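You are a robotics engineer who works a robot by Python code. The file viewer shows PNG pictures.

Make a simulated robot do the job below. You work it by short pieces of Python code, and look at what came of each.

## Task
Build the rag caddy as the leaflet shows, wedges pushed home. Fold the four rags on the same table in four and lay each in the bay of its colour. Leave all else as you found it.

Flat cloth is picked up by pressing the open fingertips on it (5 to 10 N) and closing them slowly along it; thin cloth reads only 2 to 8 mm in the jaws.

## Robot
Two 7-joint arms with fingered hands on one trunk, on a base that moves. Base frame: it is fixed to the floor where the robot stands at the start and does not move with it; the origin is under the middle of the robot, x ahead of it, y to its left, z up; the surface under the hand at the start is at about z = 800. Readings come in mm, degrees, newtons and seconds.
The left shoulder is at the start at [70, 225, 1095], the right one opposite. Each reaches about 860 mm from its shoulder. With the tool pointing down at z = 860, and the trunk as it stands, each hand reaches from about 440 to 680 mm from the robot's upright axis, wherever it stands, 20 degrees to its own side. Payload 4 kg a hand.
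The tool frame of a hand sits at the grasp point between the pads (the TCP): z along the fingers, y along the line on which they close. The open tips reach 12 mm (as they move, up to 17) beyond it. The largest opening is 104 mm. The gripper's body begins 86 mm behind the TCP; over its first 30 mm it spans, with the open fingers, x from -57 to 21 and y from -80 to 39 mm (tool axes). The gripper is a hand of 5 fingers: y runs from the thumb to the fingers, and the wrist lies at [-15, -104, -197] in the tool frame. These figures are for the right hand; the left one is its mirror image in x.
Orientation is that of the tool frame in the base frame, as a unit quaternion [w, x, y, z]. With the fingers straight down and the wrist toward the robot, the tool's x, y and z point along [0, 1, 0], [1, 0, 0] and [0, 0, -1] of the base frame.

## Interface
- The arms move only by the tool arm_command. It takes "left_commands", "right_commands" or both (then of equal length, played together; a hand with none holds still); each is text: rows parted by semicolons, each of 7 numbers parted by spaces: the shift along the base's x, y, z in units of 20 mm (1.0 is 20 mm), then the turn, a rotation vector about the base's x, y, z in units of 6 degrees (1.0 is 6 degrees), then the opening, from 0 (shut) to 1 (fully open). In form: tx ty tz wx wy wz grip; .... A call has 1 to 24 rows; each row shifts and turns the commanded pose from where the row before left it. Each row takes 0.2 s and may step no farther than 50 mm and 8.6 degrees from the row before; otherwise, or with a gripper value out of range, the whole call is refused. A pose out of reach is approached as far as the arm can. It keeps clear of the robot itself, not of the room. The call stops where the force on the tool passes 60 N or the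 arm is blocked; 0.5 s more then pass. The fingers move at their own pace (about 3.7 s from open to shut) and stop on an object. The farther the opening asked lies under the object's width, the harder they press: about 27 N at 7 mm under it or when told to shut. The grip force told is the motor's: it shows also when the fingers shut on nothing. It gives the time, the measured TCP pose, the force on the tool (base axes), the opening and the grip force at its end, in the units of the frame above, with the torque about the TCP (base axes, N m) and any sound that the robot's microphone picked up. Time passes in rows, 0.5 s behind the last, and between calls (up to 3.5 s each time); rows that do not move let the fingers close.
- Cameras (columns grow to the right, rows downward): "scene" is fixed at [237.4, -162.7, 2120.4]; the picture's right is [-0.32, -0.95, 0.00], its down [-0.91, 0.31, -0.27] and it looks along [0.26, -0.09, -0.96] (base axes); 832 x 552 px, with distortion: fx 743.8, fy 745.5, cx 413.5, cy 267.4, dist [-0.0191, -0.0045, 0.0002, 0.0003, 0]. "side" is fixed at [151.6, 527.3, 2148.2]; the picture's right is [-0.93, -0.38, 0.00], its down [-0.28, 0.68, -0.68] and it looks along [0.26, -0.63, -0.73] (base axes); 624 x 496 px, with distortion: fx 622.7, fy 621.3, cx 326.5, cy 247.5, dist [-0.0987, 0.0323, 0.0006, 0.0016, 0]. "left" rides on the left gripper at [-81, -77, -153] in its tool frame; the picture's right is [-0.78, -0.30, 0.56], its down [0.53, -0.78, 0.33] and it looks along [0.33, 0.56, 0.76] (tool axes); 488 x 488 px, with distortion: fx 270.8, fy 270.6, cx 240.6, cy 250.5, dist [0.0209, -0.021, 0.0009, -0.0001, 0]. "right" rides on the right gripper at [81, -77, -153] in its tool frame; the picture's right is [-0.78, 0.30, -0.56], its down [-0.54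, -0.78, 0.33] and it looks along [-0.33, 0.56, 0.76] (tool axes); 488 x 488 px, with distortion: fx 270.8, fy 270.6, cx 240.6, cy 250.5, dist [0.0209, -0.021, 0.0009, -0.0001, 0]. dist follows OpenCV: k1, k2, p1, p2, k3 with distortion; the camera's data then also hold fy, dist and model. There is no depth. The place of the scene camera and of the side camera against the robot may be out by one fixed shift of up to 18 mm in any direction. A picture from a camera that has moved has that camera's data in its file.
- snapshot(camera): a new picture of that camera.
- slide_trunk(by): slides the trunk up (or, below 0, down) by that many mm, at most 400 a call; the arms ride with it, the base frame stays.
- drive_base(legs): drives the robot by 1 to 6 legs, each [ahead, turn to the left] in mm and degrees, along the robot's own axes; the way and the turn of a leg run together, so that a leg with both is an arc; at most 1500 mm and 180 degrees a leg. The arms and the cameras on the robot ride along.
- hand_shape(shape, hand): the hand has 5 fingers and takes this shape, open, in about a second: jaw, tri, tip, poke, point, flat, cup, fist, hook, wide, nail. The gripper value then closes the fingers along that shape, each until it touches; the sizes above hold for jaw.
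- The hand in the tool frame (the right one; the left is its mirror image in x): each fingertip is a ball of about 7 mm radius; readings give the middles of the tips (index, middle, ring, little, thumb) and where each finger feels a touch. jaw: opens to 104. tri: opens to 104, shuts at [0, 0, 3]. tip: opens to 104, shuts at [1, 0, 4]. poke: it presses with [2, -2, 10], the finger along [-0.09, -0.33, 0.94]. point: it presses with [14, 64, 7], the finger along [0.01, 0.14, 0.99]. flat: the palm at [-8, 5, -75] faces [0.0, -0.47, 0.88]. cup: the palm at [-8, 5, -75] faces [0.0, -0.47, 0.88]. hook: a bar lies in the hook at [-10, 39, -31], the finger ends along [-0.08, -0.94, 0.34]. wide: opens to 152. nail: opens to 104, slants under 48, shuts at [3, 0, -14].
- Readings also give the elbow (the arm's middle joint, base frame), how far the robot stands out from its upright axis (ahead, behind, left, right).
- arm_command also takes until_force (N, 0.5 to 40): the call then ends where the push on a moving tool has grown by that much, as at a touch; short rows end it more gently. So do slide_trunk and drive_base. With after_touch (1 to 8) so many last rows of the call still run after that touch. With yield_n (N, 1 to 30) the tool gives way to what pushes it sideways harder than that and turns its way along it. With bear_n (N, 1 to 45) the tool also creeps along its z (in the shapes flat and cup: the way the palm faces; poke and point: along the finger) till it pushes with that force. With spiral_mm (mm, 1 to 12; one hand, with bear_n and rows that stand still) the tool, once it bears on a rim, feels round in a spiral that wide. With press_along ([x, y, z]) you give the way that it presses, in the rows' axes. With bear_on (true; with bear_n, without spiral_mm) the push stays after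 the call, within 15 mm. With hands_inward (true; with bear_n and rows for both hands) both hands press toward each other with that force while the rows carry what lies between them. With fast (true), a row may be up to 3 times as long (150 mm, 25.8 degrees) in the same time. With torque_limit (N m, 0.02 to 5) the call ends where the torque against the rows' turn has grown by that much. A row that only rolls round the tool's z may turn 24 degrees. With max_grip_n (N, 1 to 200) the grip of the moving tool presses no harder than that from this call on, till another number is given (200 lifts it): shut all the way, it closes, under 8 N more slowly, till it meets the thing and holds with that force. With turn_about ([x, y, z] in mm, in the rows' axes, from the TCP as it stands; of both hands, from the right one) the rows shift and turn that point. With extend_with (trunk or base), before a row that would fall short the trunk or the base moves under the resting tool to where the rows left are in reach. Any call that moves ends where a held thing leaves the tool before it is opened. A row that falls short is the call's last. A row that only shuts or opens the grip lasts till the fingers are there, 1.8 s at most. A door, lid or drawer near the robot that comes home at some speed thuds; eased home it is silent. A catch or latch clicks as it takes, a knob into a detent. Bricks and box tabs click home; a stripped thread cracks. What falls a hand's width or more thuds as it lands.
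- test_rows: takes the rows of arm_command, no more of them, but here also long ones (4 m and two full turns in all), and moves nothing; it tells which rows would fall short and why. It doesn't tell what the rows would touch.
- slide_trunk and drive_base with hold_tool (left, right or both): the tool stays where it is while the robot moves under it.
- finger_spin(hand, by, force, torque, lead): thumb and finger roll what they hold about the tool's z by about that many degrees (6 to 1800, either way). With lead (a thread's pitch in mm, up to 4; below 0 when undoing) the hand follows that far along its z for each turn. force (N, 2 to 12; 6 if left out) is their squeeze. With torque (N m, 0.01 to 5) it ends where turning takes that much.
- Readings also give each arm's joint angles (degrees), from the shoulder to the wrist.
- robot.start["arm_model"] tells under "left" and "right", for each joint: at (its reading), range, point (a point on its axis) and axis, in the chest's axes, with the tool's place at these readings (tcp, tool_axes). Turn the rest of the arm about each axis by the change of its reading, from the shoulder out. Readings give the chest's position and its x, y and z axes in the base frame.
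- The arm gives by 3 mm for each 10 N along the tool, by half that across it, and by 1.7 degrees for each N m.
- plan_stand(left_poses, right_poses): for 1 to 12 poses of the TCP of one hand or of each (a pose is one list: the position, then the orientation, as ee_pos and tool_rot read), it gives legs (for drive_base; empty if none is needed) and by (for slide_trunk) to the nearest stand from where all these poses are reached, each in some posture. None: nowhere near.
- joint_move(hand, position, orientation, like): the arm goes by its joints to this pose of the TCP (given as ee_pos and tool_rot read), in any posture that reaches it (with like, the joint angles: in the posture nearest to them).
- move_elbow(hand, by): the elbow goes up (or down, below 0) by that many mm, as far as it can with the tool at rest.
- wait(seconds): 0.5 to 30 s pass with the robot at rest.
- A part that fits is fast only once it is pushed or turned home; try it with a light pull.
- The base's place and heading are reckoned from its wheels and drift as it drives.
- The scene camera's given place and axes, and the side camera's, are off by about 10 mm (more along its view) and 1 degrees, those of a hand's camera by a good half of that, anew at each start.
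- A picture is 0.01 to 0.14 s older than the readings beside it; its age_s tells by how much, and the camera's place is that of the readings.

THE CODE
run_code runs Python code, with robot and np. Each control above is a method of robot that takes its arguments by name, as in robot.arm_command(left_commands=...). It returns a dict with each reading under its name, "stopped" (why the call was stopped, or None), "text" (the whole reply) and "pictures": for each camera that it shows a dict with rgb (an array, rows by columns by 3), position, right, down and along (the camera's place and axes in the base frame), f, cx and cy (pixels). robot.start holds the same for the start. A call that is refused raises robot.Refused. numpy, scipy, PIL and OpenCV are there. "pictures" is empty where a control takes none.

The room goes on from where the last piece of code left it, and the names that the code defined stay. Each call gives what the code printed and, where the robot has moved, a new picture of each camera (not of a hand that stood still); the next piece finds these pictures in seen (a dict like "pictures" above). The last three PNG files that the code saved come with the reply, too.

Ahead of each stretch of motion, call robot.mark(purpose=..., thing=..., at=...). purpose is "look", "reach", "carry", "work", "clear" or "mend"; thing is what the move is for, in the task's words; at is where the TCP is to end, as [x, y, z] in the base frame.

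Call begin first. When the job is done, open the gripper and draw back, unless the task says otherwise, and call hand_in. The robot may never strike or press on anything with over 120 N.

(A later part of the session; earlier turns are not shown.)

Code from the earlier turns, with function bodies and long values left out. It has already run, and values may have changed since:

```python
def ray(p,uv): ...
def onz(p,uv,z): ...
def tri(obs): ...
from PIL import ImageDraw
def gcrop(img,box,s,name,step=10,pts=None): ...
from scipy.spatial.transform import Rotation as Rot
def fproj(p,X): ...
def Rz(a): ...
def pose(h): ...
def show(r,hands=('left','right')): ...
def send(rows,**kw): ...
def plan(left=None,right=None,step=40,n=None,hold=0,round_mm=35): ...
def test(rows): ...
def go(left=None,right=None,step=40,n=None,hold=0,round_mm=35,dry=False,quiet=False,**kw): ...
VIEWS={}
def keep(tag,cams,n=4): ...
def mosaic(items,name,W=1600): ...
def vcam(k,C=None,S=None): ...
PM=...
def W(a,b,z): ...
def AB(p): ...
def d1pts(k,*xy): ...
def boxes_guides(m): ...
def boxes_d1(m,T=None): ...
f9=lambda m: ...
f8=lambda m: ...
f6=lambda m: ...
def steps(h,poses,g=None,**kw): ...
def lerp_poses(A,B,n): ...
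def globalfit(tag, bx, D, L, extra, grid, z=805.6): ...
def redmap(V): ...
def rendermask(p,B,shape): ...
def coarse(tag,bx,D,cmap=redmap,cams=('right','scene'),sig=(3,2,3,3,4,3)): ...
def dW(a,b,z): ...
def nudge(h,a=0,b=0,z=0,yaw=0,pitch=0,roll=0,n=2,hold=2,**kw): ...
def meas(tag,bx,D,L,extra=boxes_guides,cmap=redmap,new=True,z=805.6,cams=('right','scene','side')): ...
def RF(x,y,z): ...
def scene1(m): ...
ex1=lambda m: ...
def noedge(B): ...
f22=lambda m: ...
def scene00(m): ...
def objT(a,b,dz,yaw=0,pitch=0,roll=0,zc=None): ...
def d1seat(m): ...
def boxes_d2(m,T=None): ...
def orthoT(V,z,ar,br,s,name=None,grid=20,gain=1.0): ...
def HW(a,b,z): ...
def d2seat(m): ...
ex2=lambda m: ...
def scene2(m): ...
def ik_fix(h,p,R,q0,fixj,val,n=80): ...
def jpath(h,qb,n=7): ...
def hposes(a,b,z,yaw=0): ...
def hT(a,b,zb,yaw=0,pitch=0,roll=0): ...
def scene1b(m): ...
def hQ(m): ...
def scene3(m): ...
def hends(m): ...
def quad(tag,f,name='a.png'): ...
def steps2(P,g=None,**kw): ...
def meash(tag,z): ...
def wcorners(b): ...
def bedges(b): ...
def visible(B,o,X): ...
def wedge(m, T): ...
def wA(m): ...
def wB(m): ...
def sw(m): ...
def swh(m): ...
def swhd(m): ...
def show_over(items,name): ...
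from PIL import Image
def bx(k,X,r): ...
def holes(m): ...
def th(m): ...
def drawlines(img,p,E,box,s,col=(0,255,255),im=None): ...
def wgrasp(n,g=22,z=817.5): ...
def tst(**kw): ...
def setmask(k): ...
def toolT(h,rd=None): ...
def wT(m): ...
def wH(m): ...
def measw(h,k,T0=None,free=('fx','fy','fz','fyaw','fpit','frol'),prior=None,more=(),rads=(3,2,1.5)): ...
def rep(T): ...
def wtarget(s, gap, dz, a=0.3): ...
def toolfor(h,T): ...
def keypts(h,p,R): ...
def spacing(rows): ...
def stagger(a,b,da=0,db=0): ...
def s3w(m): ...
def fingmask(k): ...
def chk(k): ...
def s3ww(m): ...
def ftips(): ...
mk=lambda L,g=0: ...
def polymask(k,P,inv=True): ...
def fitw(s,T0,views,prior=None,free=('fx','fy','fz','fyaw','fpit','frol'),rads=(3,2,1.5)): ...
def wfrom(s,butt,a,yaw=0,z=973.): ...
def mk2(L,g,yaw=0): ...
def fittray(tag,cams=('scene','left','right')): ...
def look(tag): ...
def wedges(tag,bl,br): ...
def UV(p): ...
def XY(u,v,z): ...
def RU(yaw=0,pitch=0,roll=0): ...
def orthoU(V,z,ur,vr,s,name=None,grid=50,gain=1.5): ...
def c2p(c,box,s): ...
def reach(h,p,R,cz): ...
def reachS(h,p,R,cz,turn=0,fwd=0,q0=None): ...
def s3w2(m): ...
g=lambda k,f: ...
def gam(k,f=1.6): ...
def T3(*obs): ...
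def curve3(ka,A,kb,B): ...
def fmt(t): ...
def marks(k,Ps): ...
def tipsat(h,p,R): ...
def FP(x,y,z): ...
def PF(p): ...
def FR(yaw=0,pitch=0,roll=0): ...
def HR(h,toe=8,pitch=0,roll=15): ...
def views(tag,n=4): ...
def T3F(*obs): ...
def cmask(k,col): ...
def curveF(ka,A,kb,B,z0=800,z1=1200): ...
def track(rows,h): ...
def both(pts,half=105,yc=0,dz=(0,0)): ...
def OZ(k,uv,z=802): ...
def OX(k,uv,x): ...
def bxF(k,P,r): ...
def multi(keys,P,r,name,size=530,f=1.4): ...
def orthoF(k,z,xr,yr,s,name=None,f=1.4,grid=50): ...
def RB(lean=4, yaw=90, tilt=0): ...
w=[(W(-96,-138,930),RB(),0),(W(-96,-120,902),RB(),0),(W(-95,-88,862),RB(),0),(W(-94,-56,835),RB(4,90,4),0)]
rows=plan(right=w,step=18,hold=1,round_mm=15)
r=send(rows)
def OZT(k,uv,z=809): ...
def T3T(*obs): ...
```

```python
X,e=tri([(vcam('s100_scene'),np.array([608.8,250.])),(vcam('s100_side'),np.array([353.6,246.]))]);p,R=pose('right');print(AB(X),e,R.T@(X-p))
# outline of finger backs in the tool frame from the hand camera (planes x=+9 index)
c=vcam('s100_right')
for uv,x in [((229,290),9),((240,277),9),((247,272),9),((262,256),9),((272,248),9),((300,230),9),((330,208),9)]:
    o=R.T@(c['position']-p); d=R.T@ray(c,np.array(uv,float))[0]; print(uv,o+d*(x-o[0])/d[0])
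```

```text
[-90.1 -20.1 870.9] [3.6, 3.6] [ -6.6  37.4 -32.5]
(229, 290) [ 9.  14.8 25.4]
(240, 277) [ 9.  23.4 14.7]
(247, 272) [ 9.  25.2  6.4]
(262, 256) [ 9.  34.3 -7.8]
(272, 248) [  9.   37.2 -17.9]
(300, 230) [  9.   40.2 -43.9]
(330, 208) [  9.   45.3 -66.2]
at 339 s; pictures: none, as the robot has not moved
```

```python
robot.mark(purpose='clear',thing='purple rag',at=list(map(float,W(-97,-50,900))))
R_=RB(4,90,4)
rows=plan(right=[(W(-94,-56,829),R_,0.22)],n=2,hold=1)
for r_ in rows['right']: r_[6]=0.22
r=send(rows); show(r,['right'])
r=go(right=[(W(-94,-55,850),R_,0.22),(W(-97,-48,900),R_,0.22)],step=16)
keep('s101',['right','side','scene'],3)
mosaic([(gam('s101_right',1.2),(0,160,400,488),2.2),(gam('s101_side',1.5),(335,215,405,275),10)],'a.png')
```

```text
t 339.8 stopped: None
  right [486.4, -637.6, 828.8] ypr [77.9 -4.  -3.8] F [-1.3, -2.2, 1.0] M [0.23, -0.08, -0.03] w 23.8 gf 0.1 q [ 54.  78. -69.  76. 130. -66. -93.] el [165.0, -741.0, 1105.0]
  > right joints allow a turn about the tool's z of: [50.0, -110.0]
t 341.4 stopped: None
  right [485.6, -629.1, 899.7] ypr [77.9 -4.  -3.8] F [-1.1, -2.1, -0.4] M [0.41, -0.21, -0.16] w 23.4 gf 0.1 q [ 59.  81. -65.  82. 127. -72. -84.] el [154.0, -746.0, 1123.0]
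  > right joints allow a turn about the tool's z of: [60.0, -110.0]
at 341 s; pictures: scene, right, side, a.png
```

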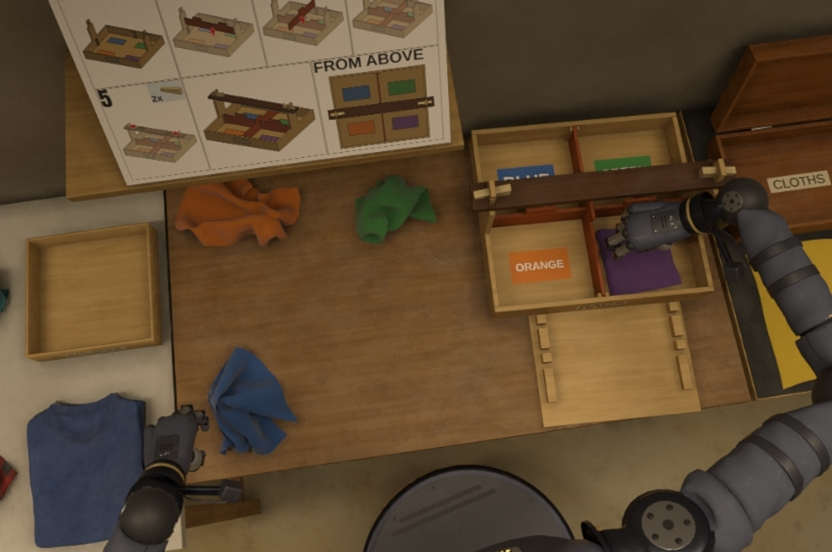

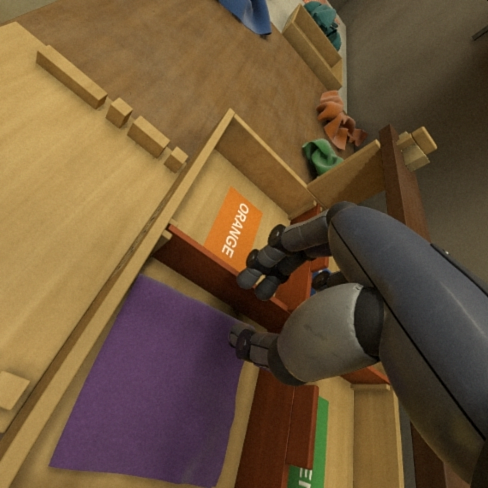

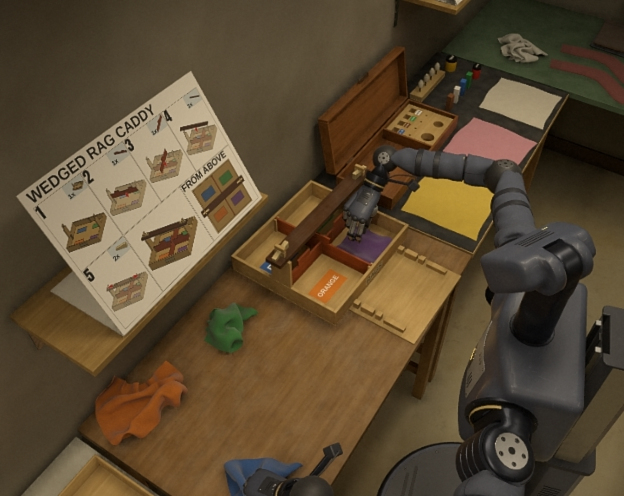

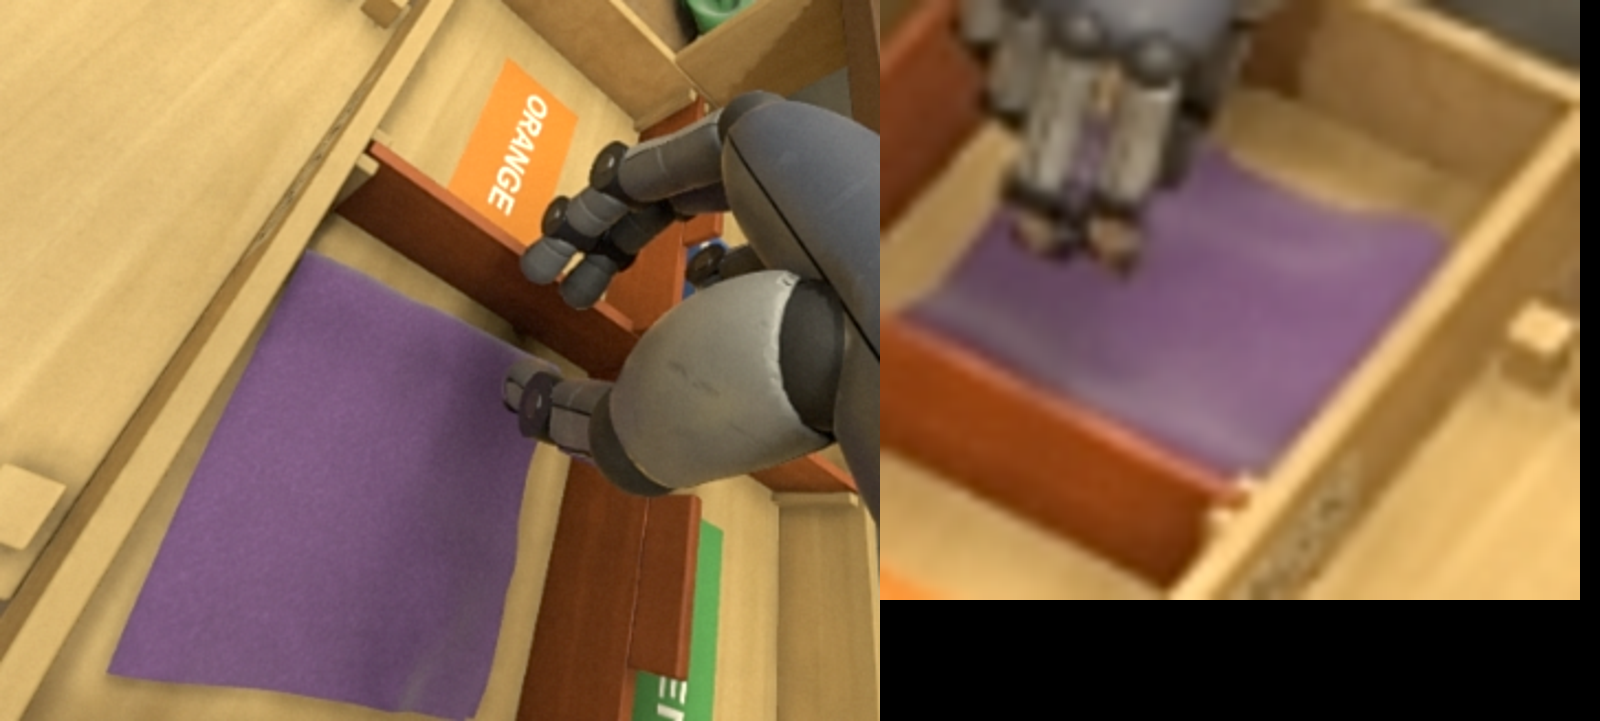

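```python
def orthoT(k,z,ar,br,s,name=None,f=1.4,grid=20):
    import cv2
    c=vcam(k); xs=np.arange(ar[1],ar[0],-1/s); ys=np.arange(br[1],br[0],-1/s)
    Y,X=np.meshgrid(ys,xs); o=W(0,0,0); P=np.c_[X.ravel(),Y.ravel(),np.full(X.size,z)]@Rz(PM['tyaw']).T+o
    uv=fproj(c,P).astype(np.float32); front=((P-c['position'])@c['along'])>20; uv[~front]=-10
    im=cv2.remap(gam(k,f),uv[:,0].reshape(X.shape),uv[:,1].reshape(X.shape),cv2.INTER_CUBIC)
    I=Image.fromarray(im); d=ImageDraw.Draw(I,'RGBA')
    for x in range(int(np.ceil(ar[0]/grid))*grid,ar[1],grid): d.line([(0,(ar[1]-x)*s),(I.width,(ar[1]-x)*s)],fill=(0,255,255,50)); d.text((2,(ar[1]-x)*s+1),str(x),fill=(255,255,0))
    for y in range(int(np.ceil(br[0]/grid))*grid,br[1],grid): d.line([((br[1]-y)*s,0),((br[1]-y)*s,I.height)],fill=(0,255,255,50)); d.text(((br[1]-y)*s+2,2),str(y),fill=(255,255,0))
    if name: I.save(name)
    return np.array(I)
keep('s101',['right','side','scene'],10)
ims=[orthoT(k,813,(-180,10),(-195,5),4,f=1.8) for k in ('s101_right','s101_scene')]
Image.fromarray(np.hstack(ims)).save('a.png')
g=VIEWS['s101_right']['rgb'].astype(float); g=np.clip((g-20)*3.0,0,255).astype(np.uint8)
gcrop(g,(30,260,270,488),5.5,'b.png',step=0)
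```

```text
at 341 s; pictures: a.png, b.png
```

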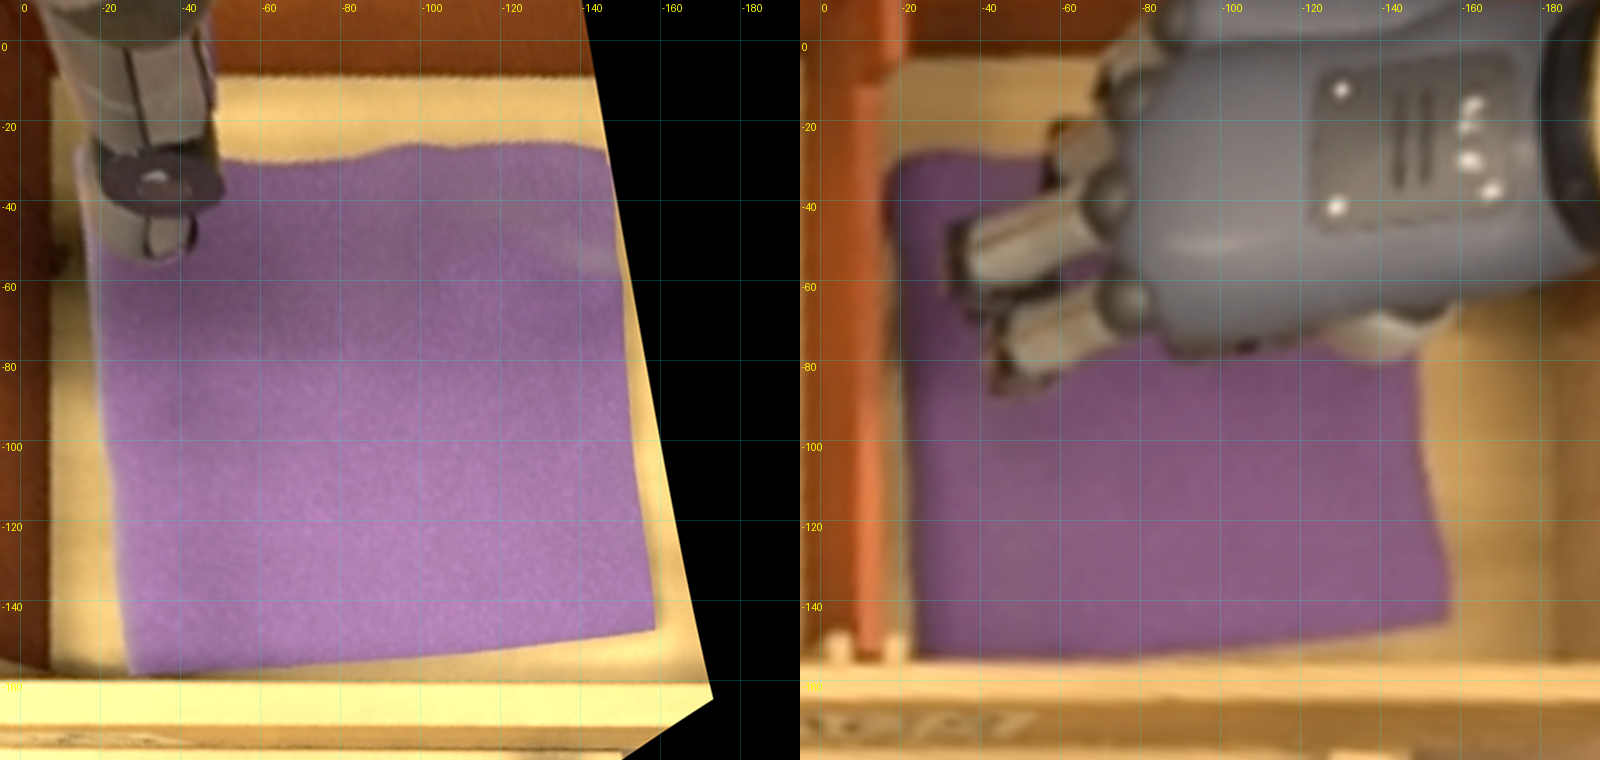

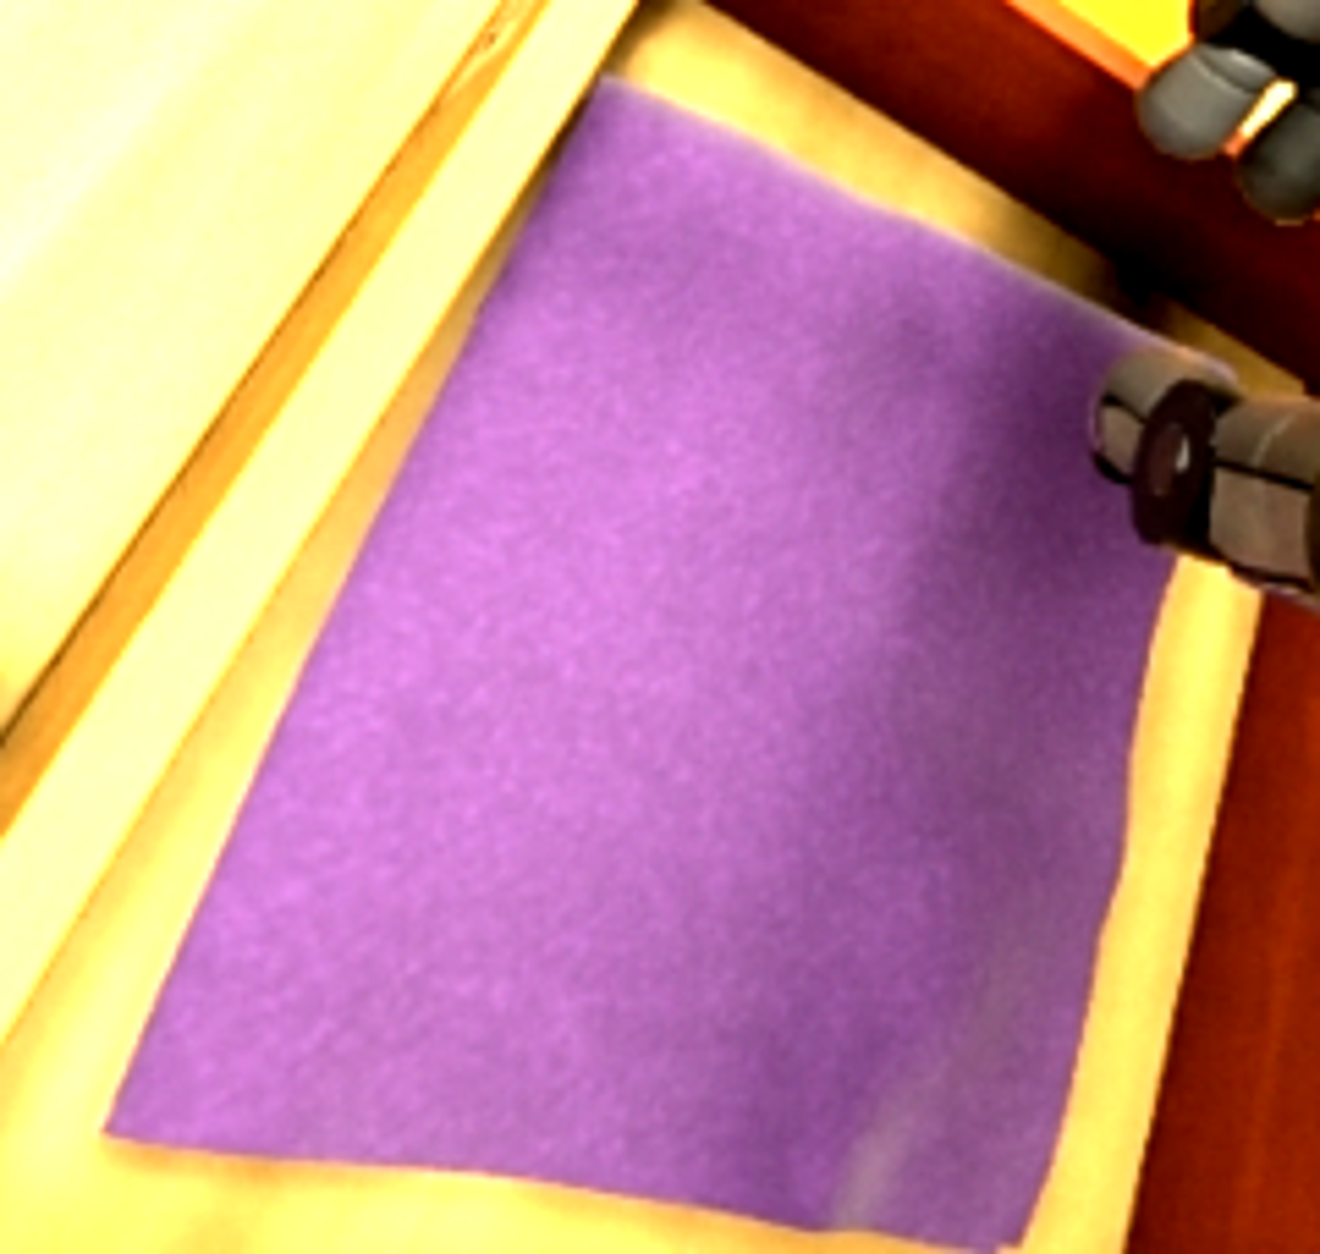

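```python
keep('s101',['left','scene','side'],12)
gcrop(gam('s101_left',1.9),(255,180,445,360),7,'a.png',step=10)
gcrop(gam('s101_scene',1.7),(195,335,310,465),9,'b.png',step=10)
multi(['s94_left','s96_right','s97_right','s98_right','s101_side','s91_right'],(440,290,810),75,'c.png',f=1.7)
```

```text
s94_left (73, 382, 185, 494) 4.73
s96_right (192, 41, 288, 137) 5.52
s97_right (203, -8, 306, 94) 5.15
s98_right (159, 78, 247, 166) 6.02
s101_side (249, 472, 314, 538) 8.15
s91_right (96, 351, 187, 441) 5.82
at 341 s; pictures: a.png, b.png, c.png
```

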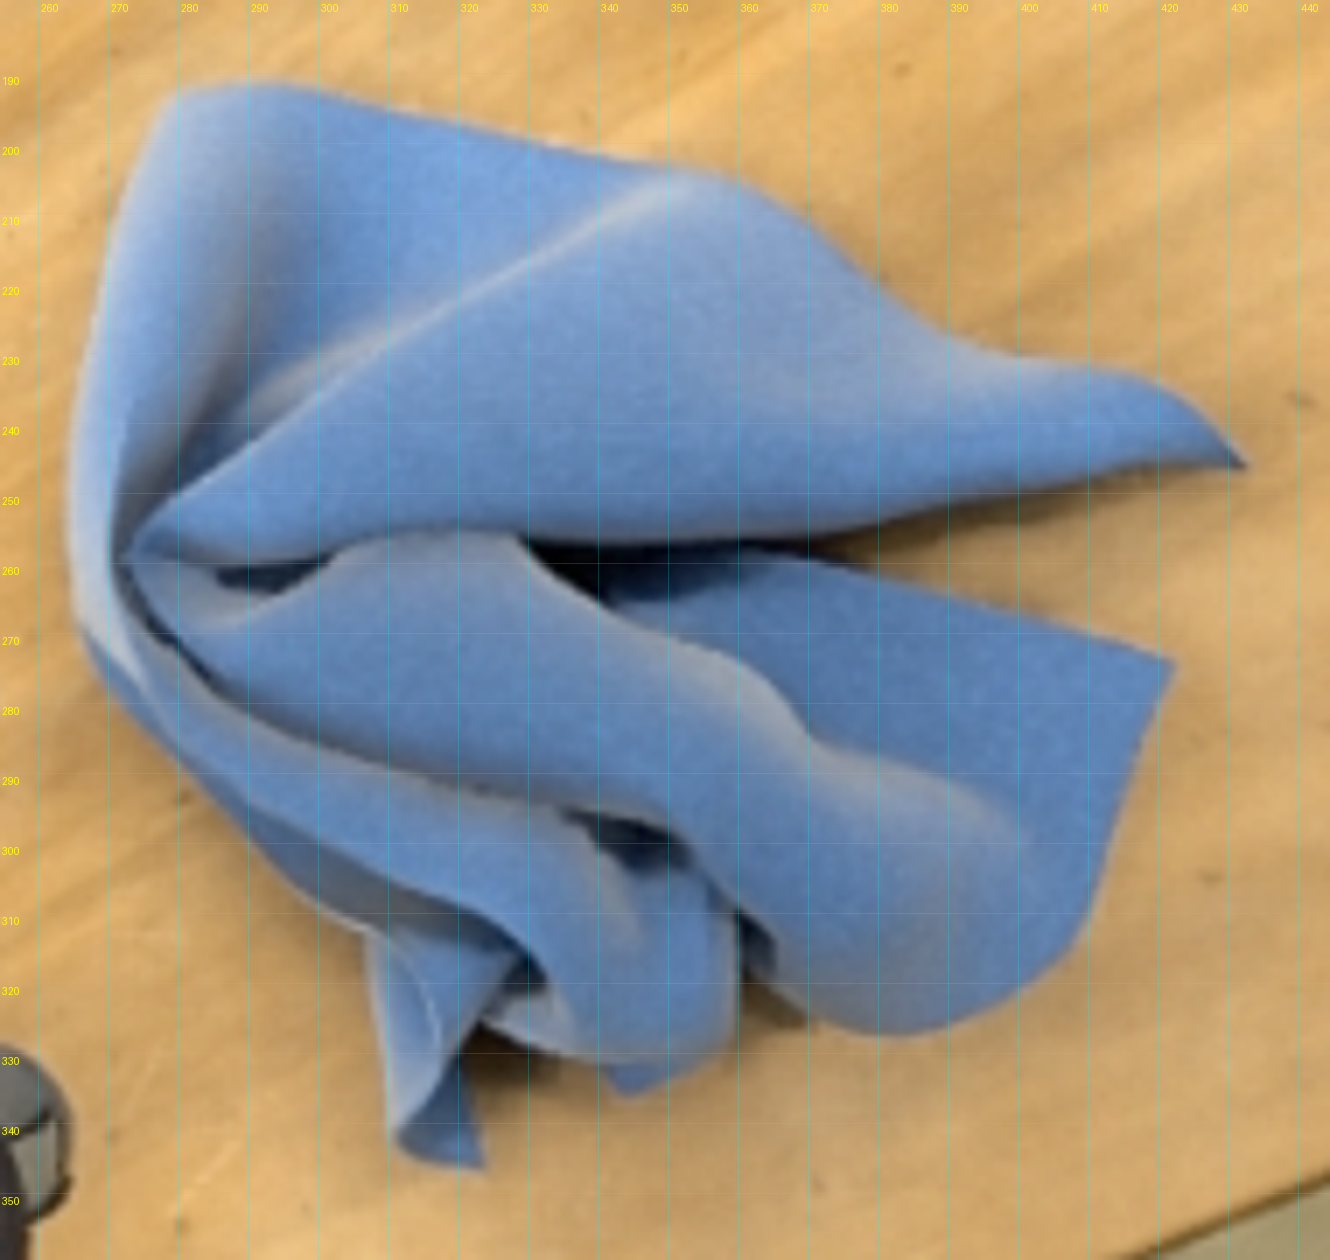

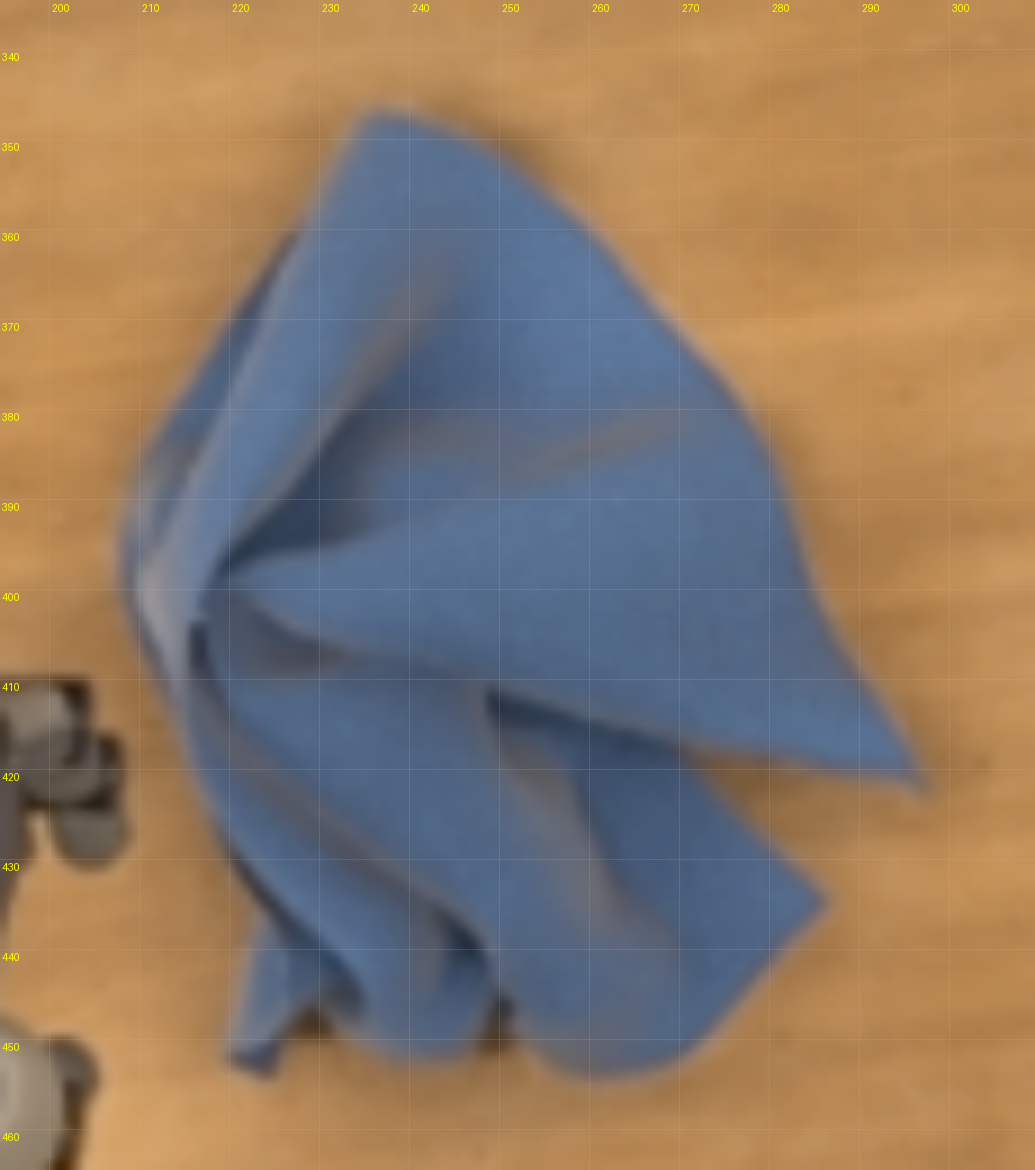

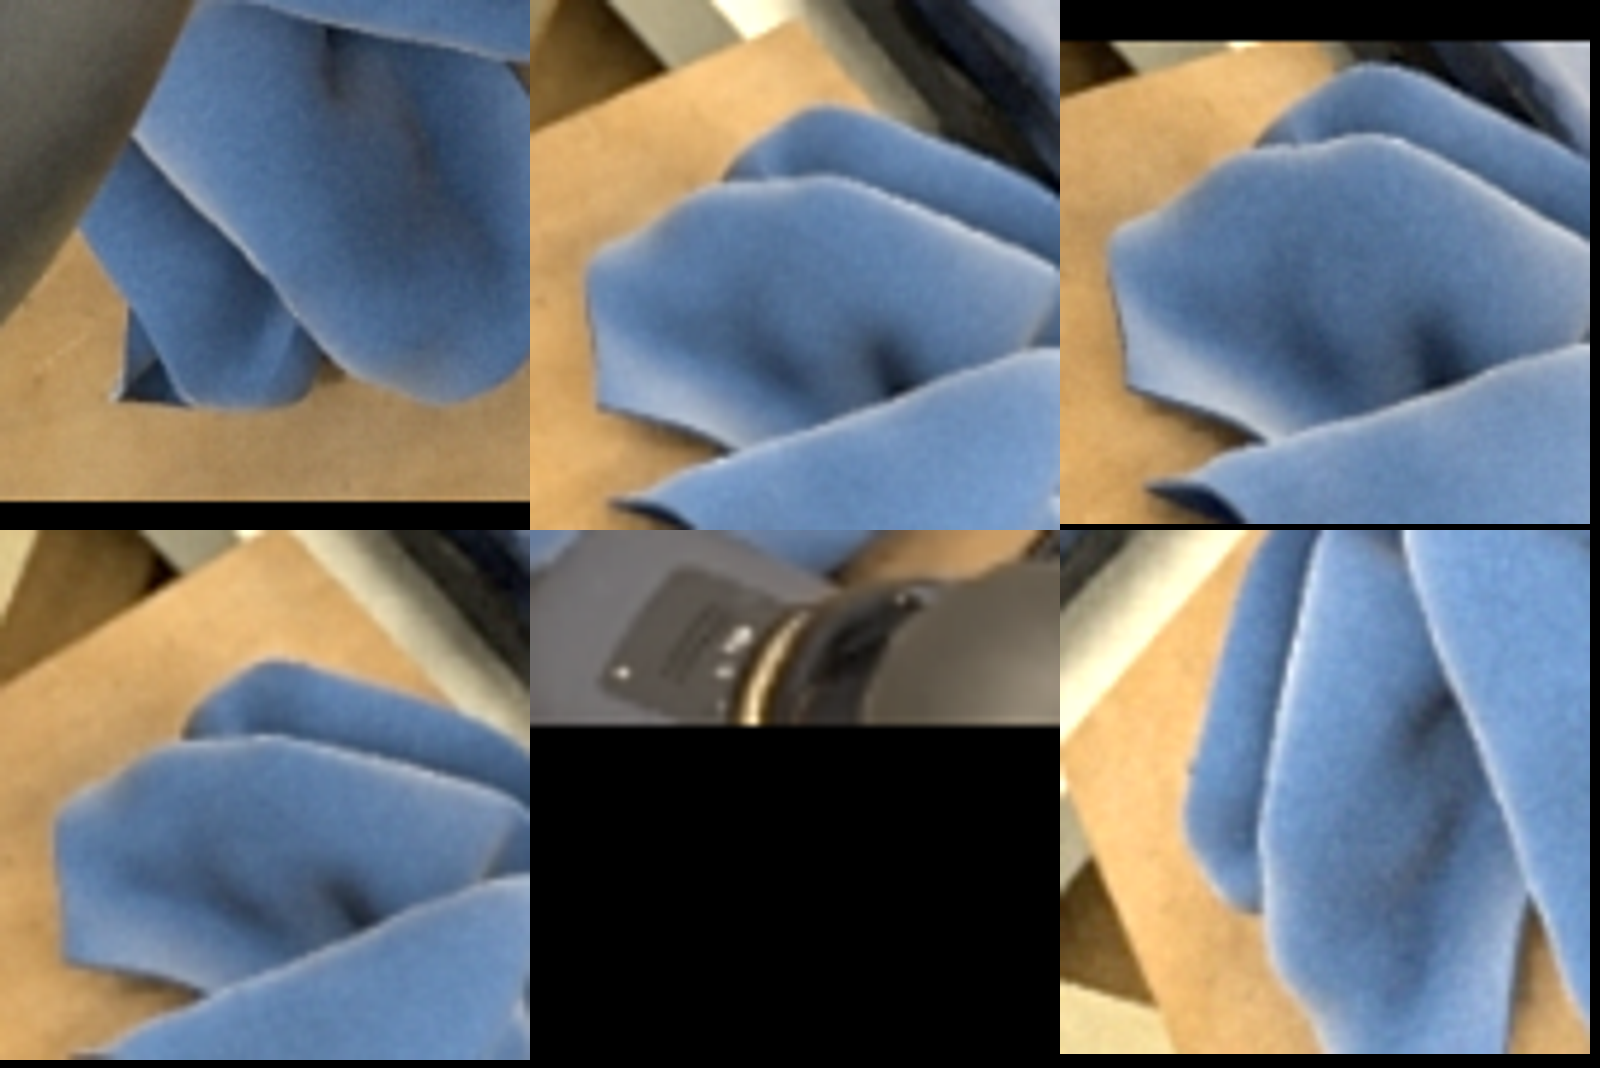

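```python
L,S='s101_left','s101_scene'
pts={'apex':[(L,(272,259)),(S,(218,399))],'A':[(L,(432.5,246.5)),(S,(298,422.5)),('s96_right',(206.7,131.8))],'B':[(L,(422,274)),(S,(286.5,435)),('s96_right',(204.3,114.5))],
'Ctip':[(L,(324,346)),(S,(225,454))],'Ctop':[(L,(311,341)),(S,(219,452))],'far':[(L,(280,192)),(S,(235,347))],'ridge':[(L,(355,203)),(S,(278,382))],'loop':[(L,(385,327)),(S,(262,454))],'small':[(L,(344,336)),(S,(241,452))]}
Q={}
for k,o in pts.items():
    Q[k],e=T3F(*o); print(k,Q[k],e,round(np.linalg.norm(Q[k]-Q['apex'])))
A=[(432.5,246.5),(420,234),(400,230),(380,221),(355,203),(320,196),(280,192)]
B=[(298,422.5),(293,412),(285,400),(278,382),(262,362),(250,351),(235,347)]
E=curveF(L,A,S,B,800,870);print(E,np.linalg.norm(np.diff(E[:,:3],axis=0),axis=1).sum())
A=[(432.5,246.5),(420,246),(400,250),(370,256),(340,257),(300,260)]
B=[(298,422.5),(290,421),(270,417),(250,411),(230,406),(219,399)]
E=curveF(L,A,S,B,800,870);print(E)
A=[(422,274),(400,267),(370,259)]
B=[(286.5,435),(278,427),(269,418)]
print(curveF(L,A,S,B,790,870))
A=[(422,274),(414,295),(408,313),(400,321),(385,327),(370,323),(360,310)]
B=[(286.5,435),(278,443),(270,452),(262,454),(254,452),(250,445)]
print(curveF(L,A,S,B,790,870))
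multi(['s96_right','s97_right','s98_right','s91_right','s90_right','s94_left'],(428,200,812),45,'a.png',f=1.8)
```

```text
apex [512.4 296.6 842.6] [1.0, 1.0] 0
A [428.2 186.8 802.6] [1.0, 0.4, 1.0] 144
B [416.5 211.9 801. ] [0.6, 0.9, 0.9] 135
Ctip [426.  322.3 799.8] [0.6, 0.6] 100
Ctop [429.5 324.  827.1] [1.2, 1.2] 89
far [590.4 240.1 822. ] [3.4, 3.4] 98
ridge [507.1 194.9 812.8] [1.1, 1.1] 106
loop [405.3 266.8 782.5] [1.8, 1.8] 126
small [420.9 299.2 793.1] [2.3, 2.3] 104
[[427.8 186.5 800.6   0.4]
 [439.6 186.5 812.1   0. ]
 [458.1 190.6 802.5   0.1]
 [478.1 194.5 804.1   0.1]
 [509.  195.2 811.1   0. ]
 [551.7 209.5 806.2   0.1]
 [587.1 237.3 823.4   0.1]] 183.33117219266398
[[427.8 186.5 800.6   0.4]
 [432.8 194.3 808.9   0. ]
 [441.5 207.6 810.6   0. ]
 [455.4 228.7 812.9   0.1]
 [470.9 248.6 823.2   0.1]
 [491.5 277.7 837.4   0.1]]
[[415.5 212.  804.8   0. ]
 [430.9 219.3 808.9   0. ]
 [454.5 230.5 809.6   0.5]]
[[415.5 212.  804.8   0. ]
 [404.1 232.3 820.9   0. ]
 [397.5 246.1 817.8   0.1]
 [401.1 254.2 792.1   0. ]
 [404.7 267.3 795.1   0. ]
 [412.5 273.9 808.4   0. ]
 [419.9 271.3 832.7   0. ]]
s96_right (177, 83, 248, 154) 7.46
s97_right (188, 32, 266, 110) 6.79
s98_right (145, 124, 207, 186) 8.55
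s91_right (146, 406, 209, 469) 8.41
s90_right (122, 362, 178, 418) 9.46
s94_left (166, 368, 243, 445) 6.88
at 341 s; pictures: a.png
```

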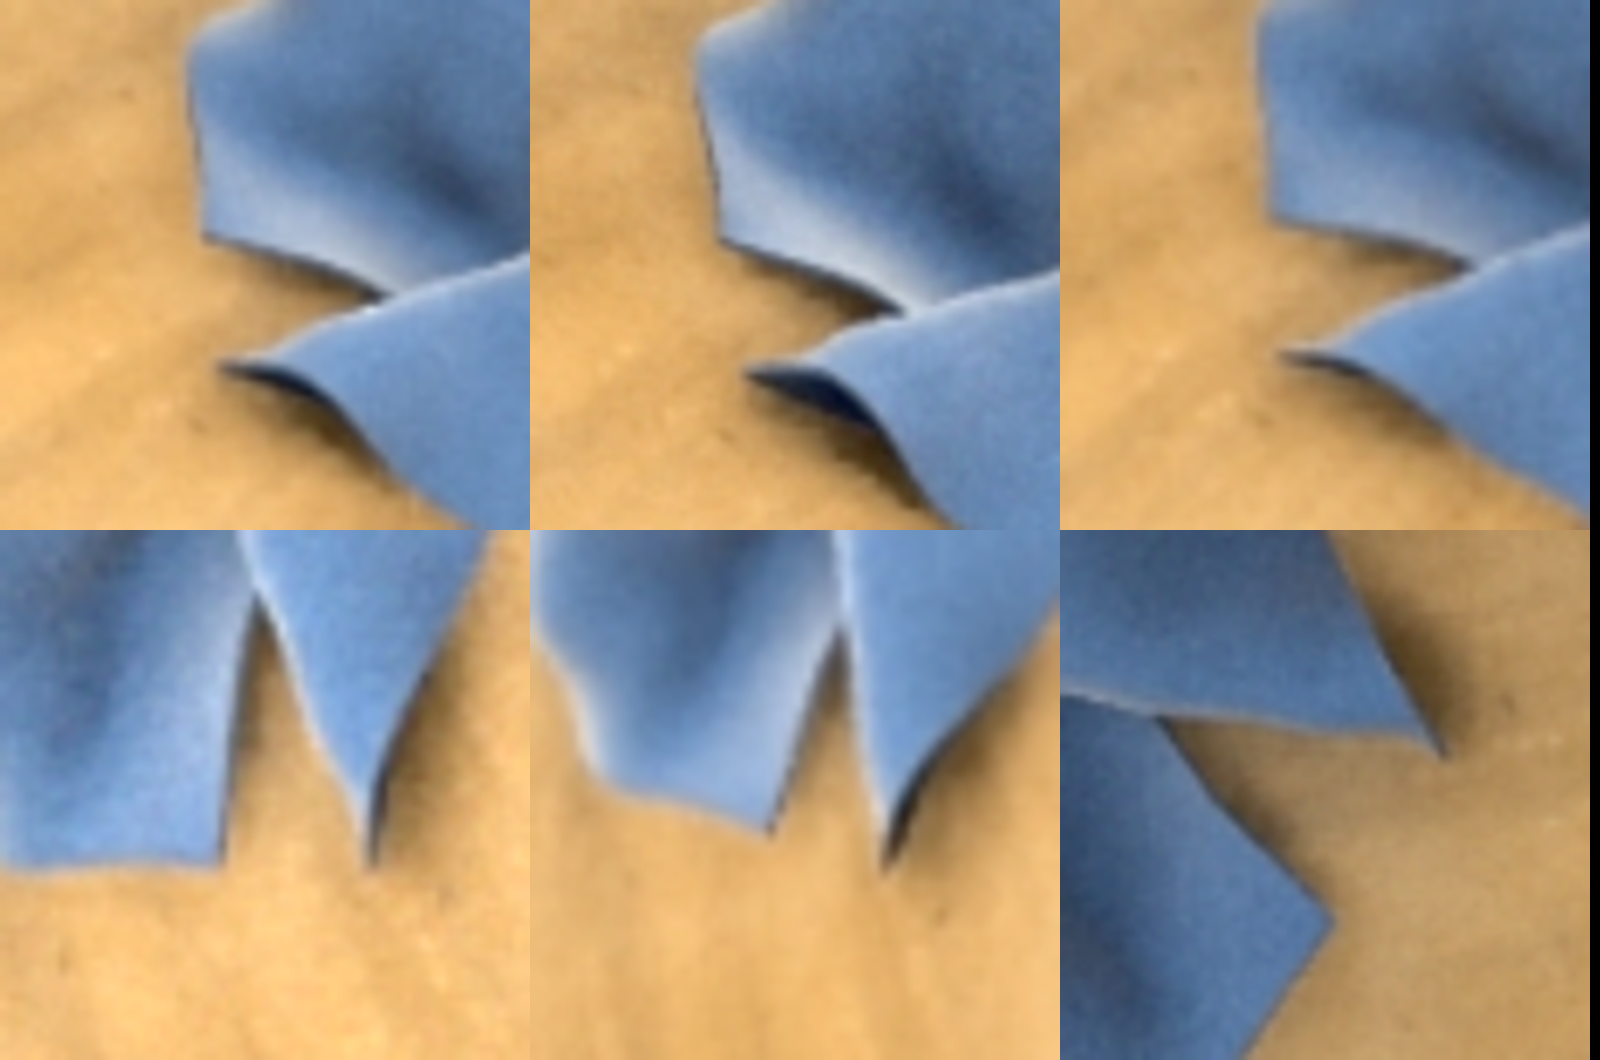

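```python
RBl=FR(78,0,0)
wl=[(FP(432,262,900),FR(40,0,0),0.19),(FP(419.5,224,848),RBl,0.19)]
wr=[(W(-112,-20,950),RB(6,88,4),0.3),(W(-135,170,985),FR(45,0,18),0.3),(FP(555,-70,995),HR('right',5,0,60),0.3)]
rows=plan(left=wl,right=wr,step=40); n=len(rows['left'])
print(n,fmt(test(rows))); sp=spacing(rows); print(sp)
# clearance of the right hand from the handle and tenons
HP=np.array([[0,0,8],[0,38,-35],[-50,35,-80],[-58,0,-100],[-58,-50,-120],[15,35,-80],[5,-70,-85],[81,-77,-153],[-15,-104,-197],[-40,-5,-62]],float); HRad=np.array([8,8,8,3,3,8,15,22,48,9])
def boxdist(q,lo,hi): return np.linalg.norm(np.maximum(0,np.maximum(np.array(lo)-q,q-np.array(hi))))
BOX=[([-24,-225,959],[24,225,973]),([-16,158,973],[16,222,1002]),([-16,-222,973],[16,-158,1002]),([-30,186,800],[30,195,959]),([-30,-195,800],[30,-186,959]),([-4,-186,800],[4,186,880]),
     ([-175,-195,800],[-166,195,859]),([166,-195,800],[175,195,859]),([-175,186,800],[175,195,859]),([-175,-195,800],[175,-186,859]),([-166,-4,800],[166,4,859])]
def clear1(h,p,R):
    P=HP*([-1,1,1] if h=='left' else [1,1,1]); best=(1e9,)
    for i,(q,rad) in enumerate(zip(P,HRad)):
        q=AB(p+R@q)
        for j,(lo,hi) in enumerate(BOX):
            d=boxdist(q,lo,hi)-rad
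            if d<best[0]: best=(int(d),i,j)
    return best
def clearance(rows,h):
    p,R=pose(h); out=[]
    for r_ in rows[h]:
        p=p+np.array(r_[:3])*20; R=Rot.from_rotvec(np.radians(np.array(r_[3:6])*6)).as_matrix()@R; out.append(clear1(h,p,R))
    return out
print(clearance(rows,'right'))
```

```text
16 every row is in reach
[726, 683, 630, 578, 526, 476, 428, 395, 366, 337, 311, 285, 262, 239, 223, 214]
[(36, 9, 0), (58, 9, 0), (62, 9, 0), (65, 9, 0), (69, 9, 0), (54, 2, 1), (49, 2, 1), (45, 2, 1), (39, 2, 1), (35, 2, 1), (31, 2, 1), (29, 2, 1), (32, 2, 1), (42, 2, 0), (49, 2, 0), (54, 2, 0)]
at 341 s; pictures: scene, side
```

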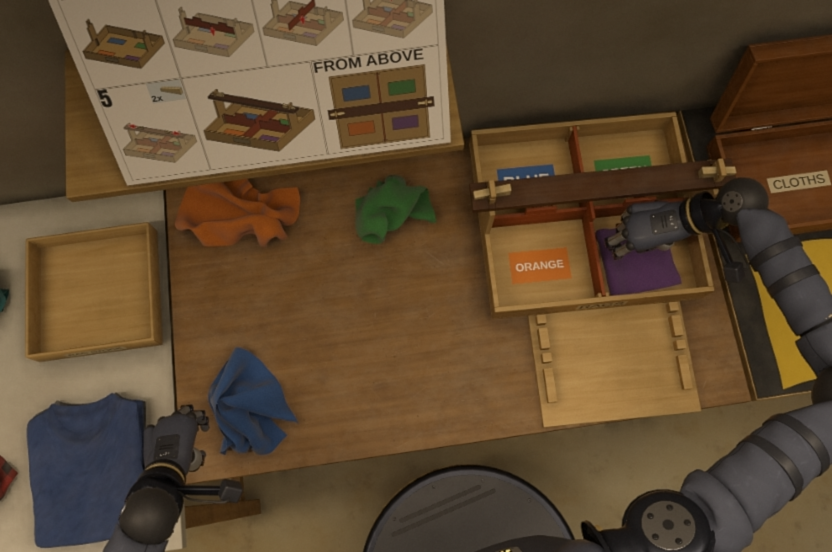

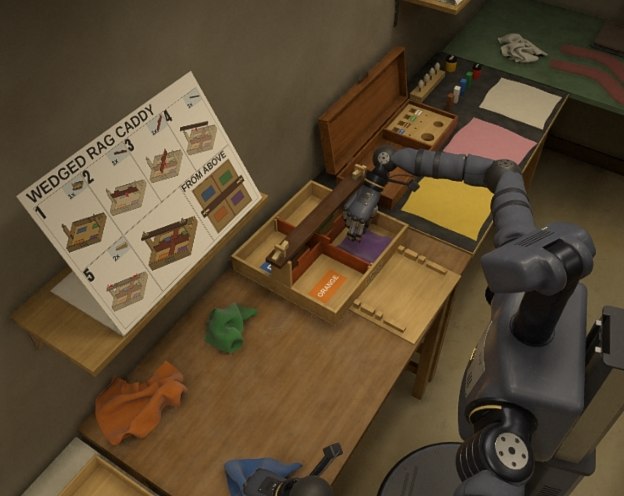

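```python
wr=[(W(-115,-20,950),RB(6,88,4),0.3),(W(-165,175,990),FR(45,0,18),0.3),(FP(545,-55,998),HR('right',5,0,60),0.3)]
rows=plan(left=wl,right=wr,step=42); n=len(rows['left'])
print(n,fmt(test(rows))); sp=spacing(rows); print(min(sp),min(clearance(rows,'right')))
robot.mark(purpose='reach',thing='blue rag',at=list(map(float,FP(419.5,224,814))))
r=send(rows); show(r)
views('s102',3)
mosaic([(gam('s102_left',1.4),(128,160,428,460),2.6),(gam('s102_right',1.4),(0,150,250,400),3.1)],'a.png')
```

```text
16 every row is in reach
196 (37, 9, 0)
t 345.0 stopped: None
  left [380.7, 45.1, 848.2] ypr [82.  -0.2  0.2] F [0.0, -0.2, 1.0] M [-0.16, 0.08, -0.14] w 18.4 gf 0.1 q [  90.   38. -111.  122.   68. -108.  163.] el [287.0, 230.0, 1144.0]
  right [527.4, -223.6, 998.0] ypr [ 8.9  0.2 59.8] F [-1.2, -1.8, -1.9] M [0.33, -0.08, -0.11] w 30.2 gf 0.1 q [ 66.  55. -73. 112.  74. -27.  74.] el [276.0, -672.0, 1073.0]
  > left joints allow a turn about the tool's z of: [120.0, -10.0]
  > right joints allow a turn about the tool's z of: [170.0, -10.0]
at 345 s; pictures: scene, right, left, side, a.png
```

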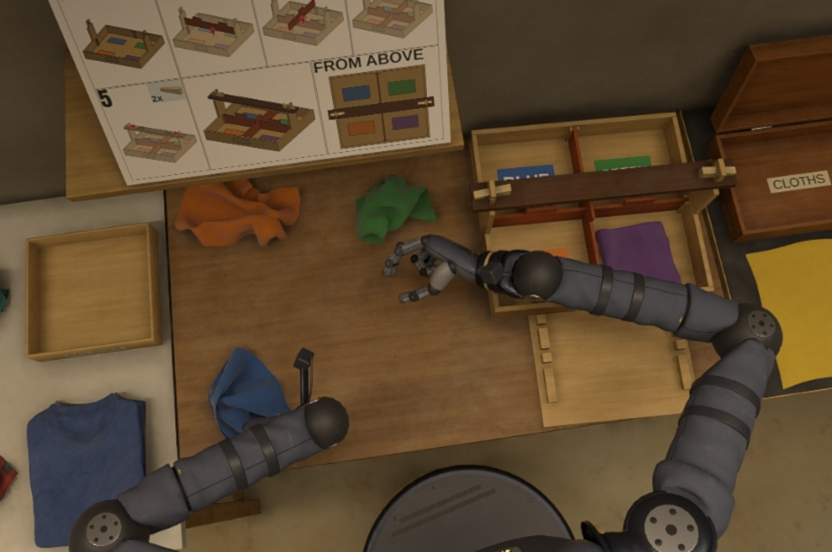

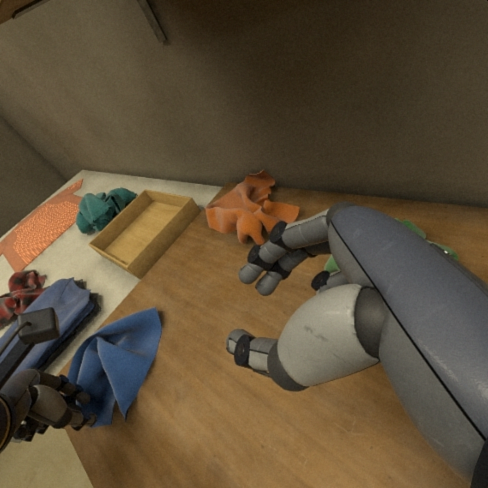

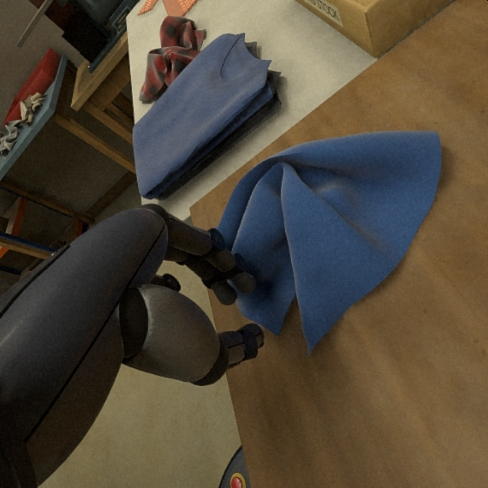

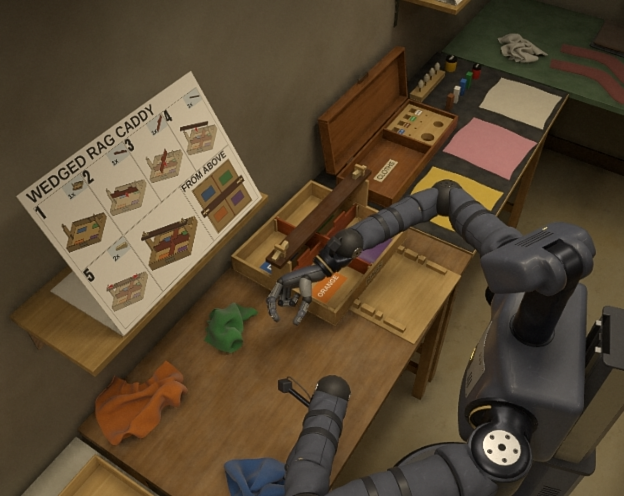

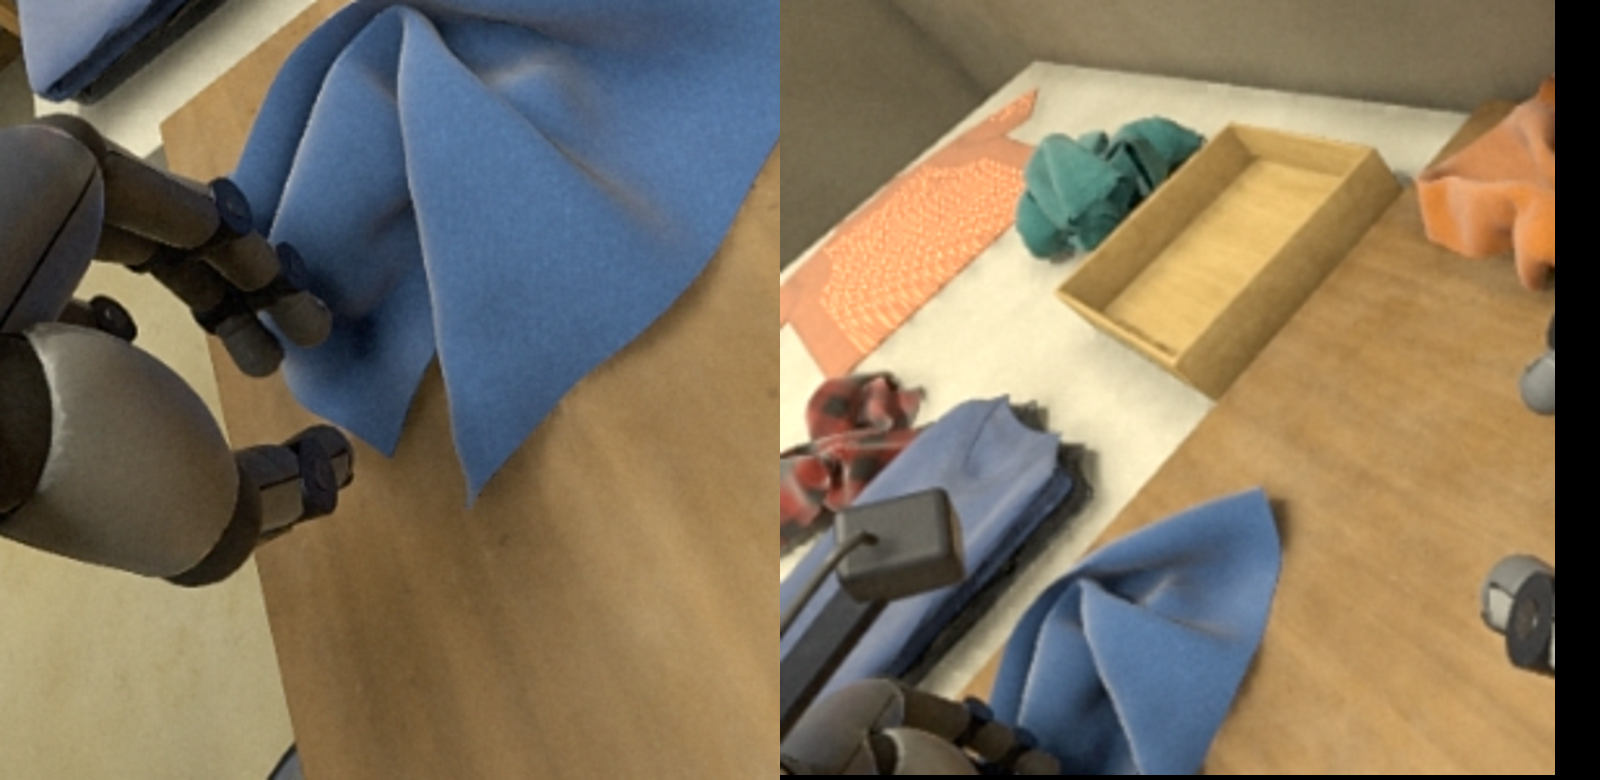

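```python
print(OZ('s102_left',(278,335.4),802),T3F(('s102_left',(278,335.4)),('s101_left',(422,274))))
p,R=pose('left'); T=tipsat('left',p,R); print([PF(x) for x in T])
land=[np.array([x[0],x[1],806.]) for x in T]
gcrop(gam('s102_left',1.6),(220,250,340,370),7,'a.png',step=0,pts=marks('s102_left',land))
```

```text
[416.6 209.2 802. ] (array([416.2, 210.6, 799.5]), [0.6, 0.6])
[array([432.7, 237.7, 843.9]), array([415. , 242.8, 843.6]), array([415.4, 206.7, 844.9])]
at 345 s; pictures: a.png
```

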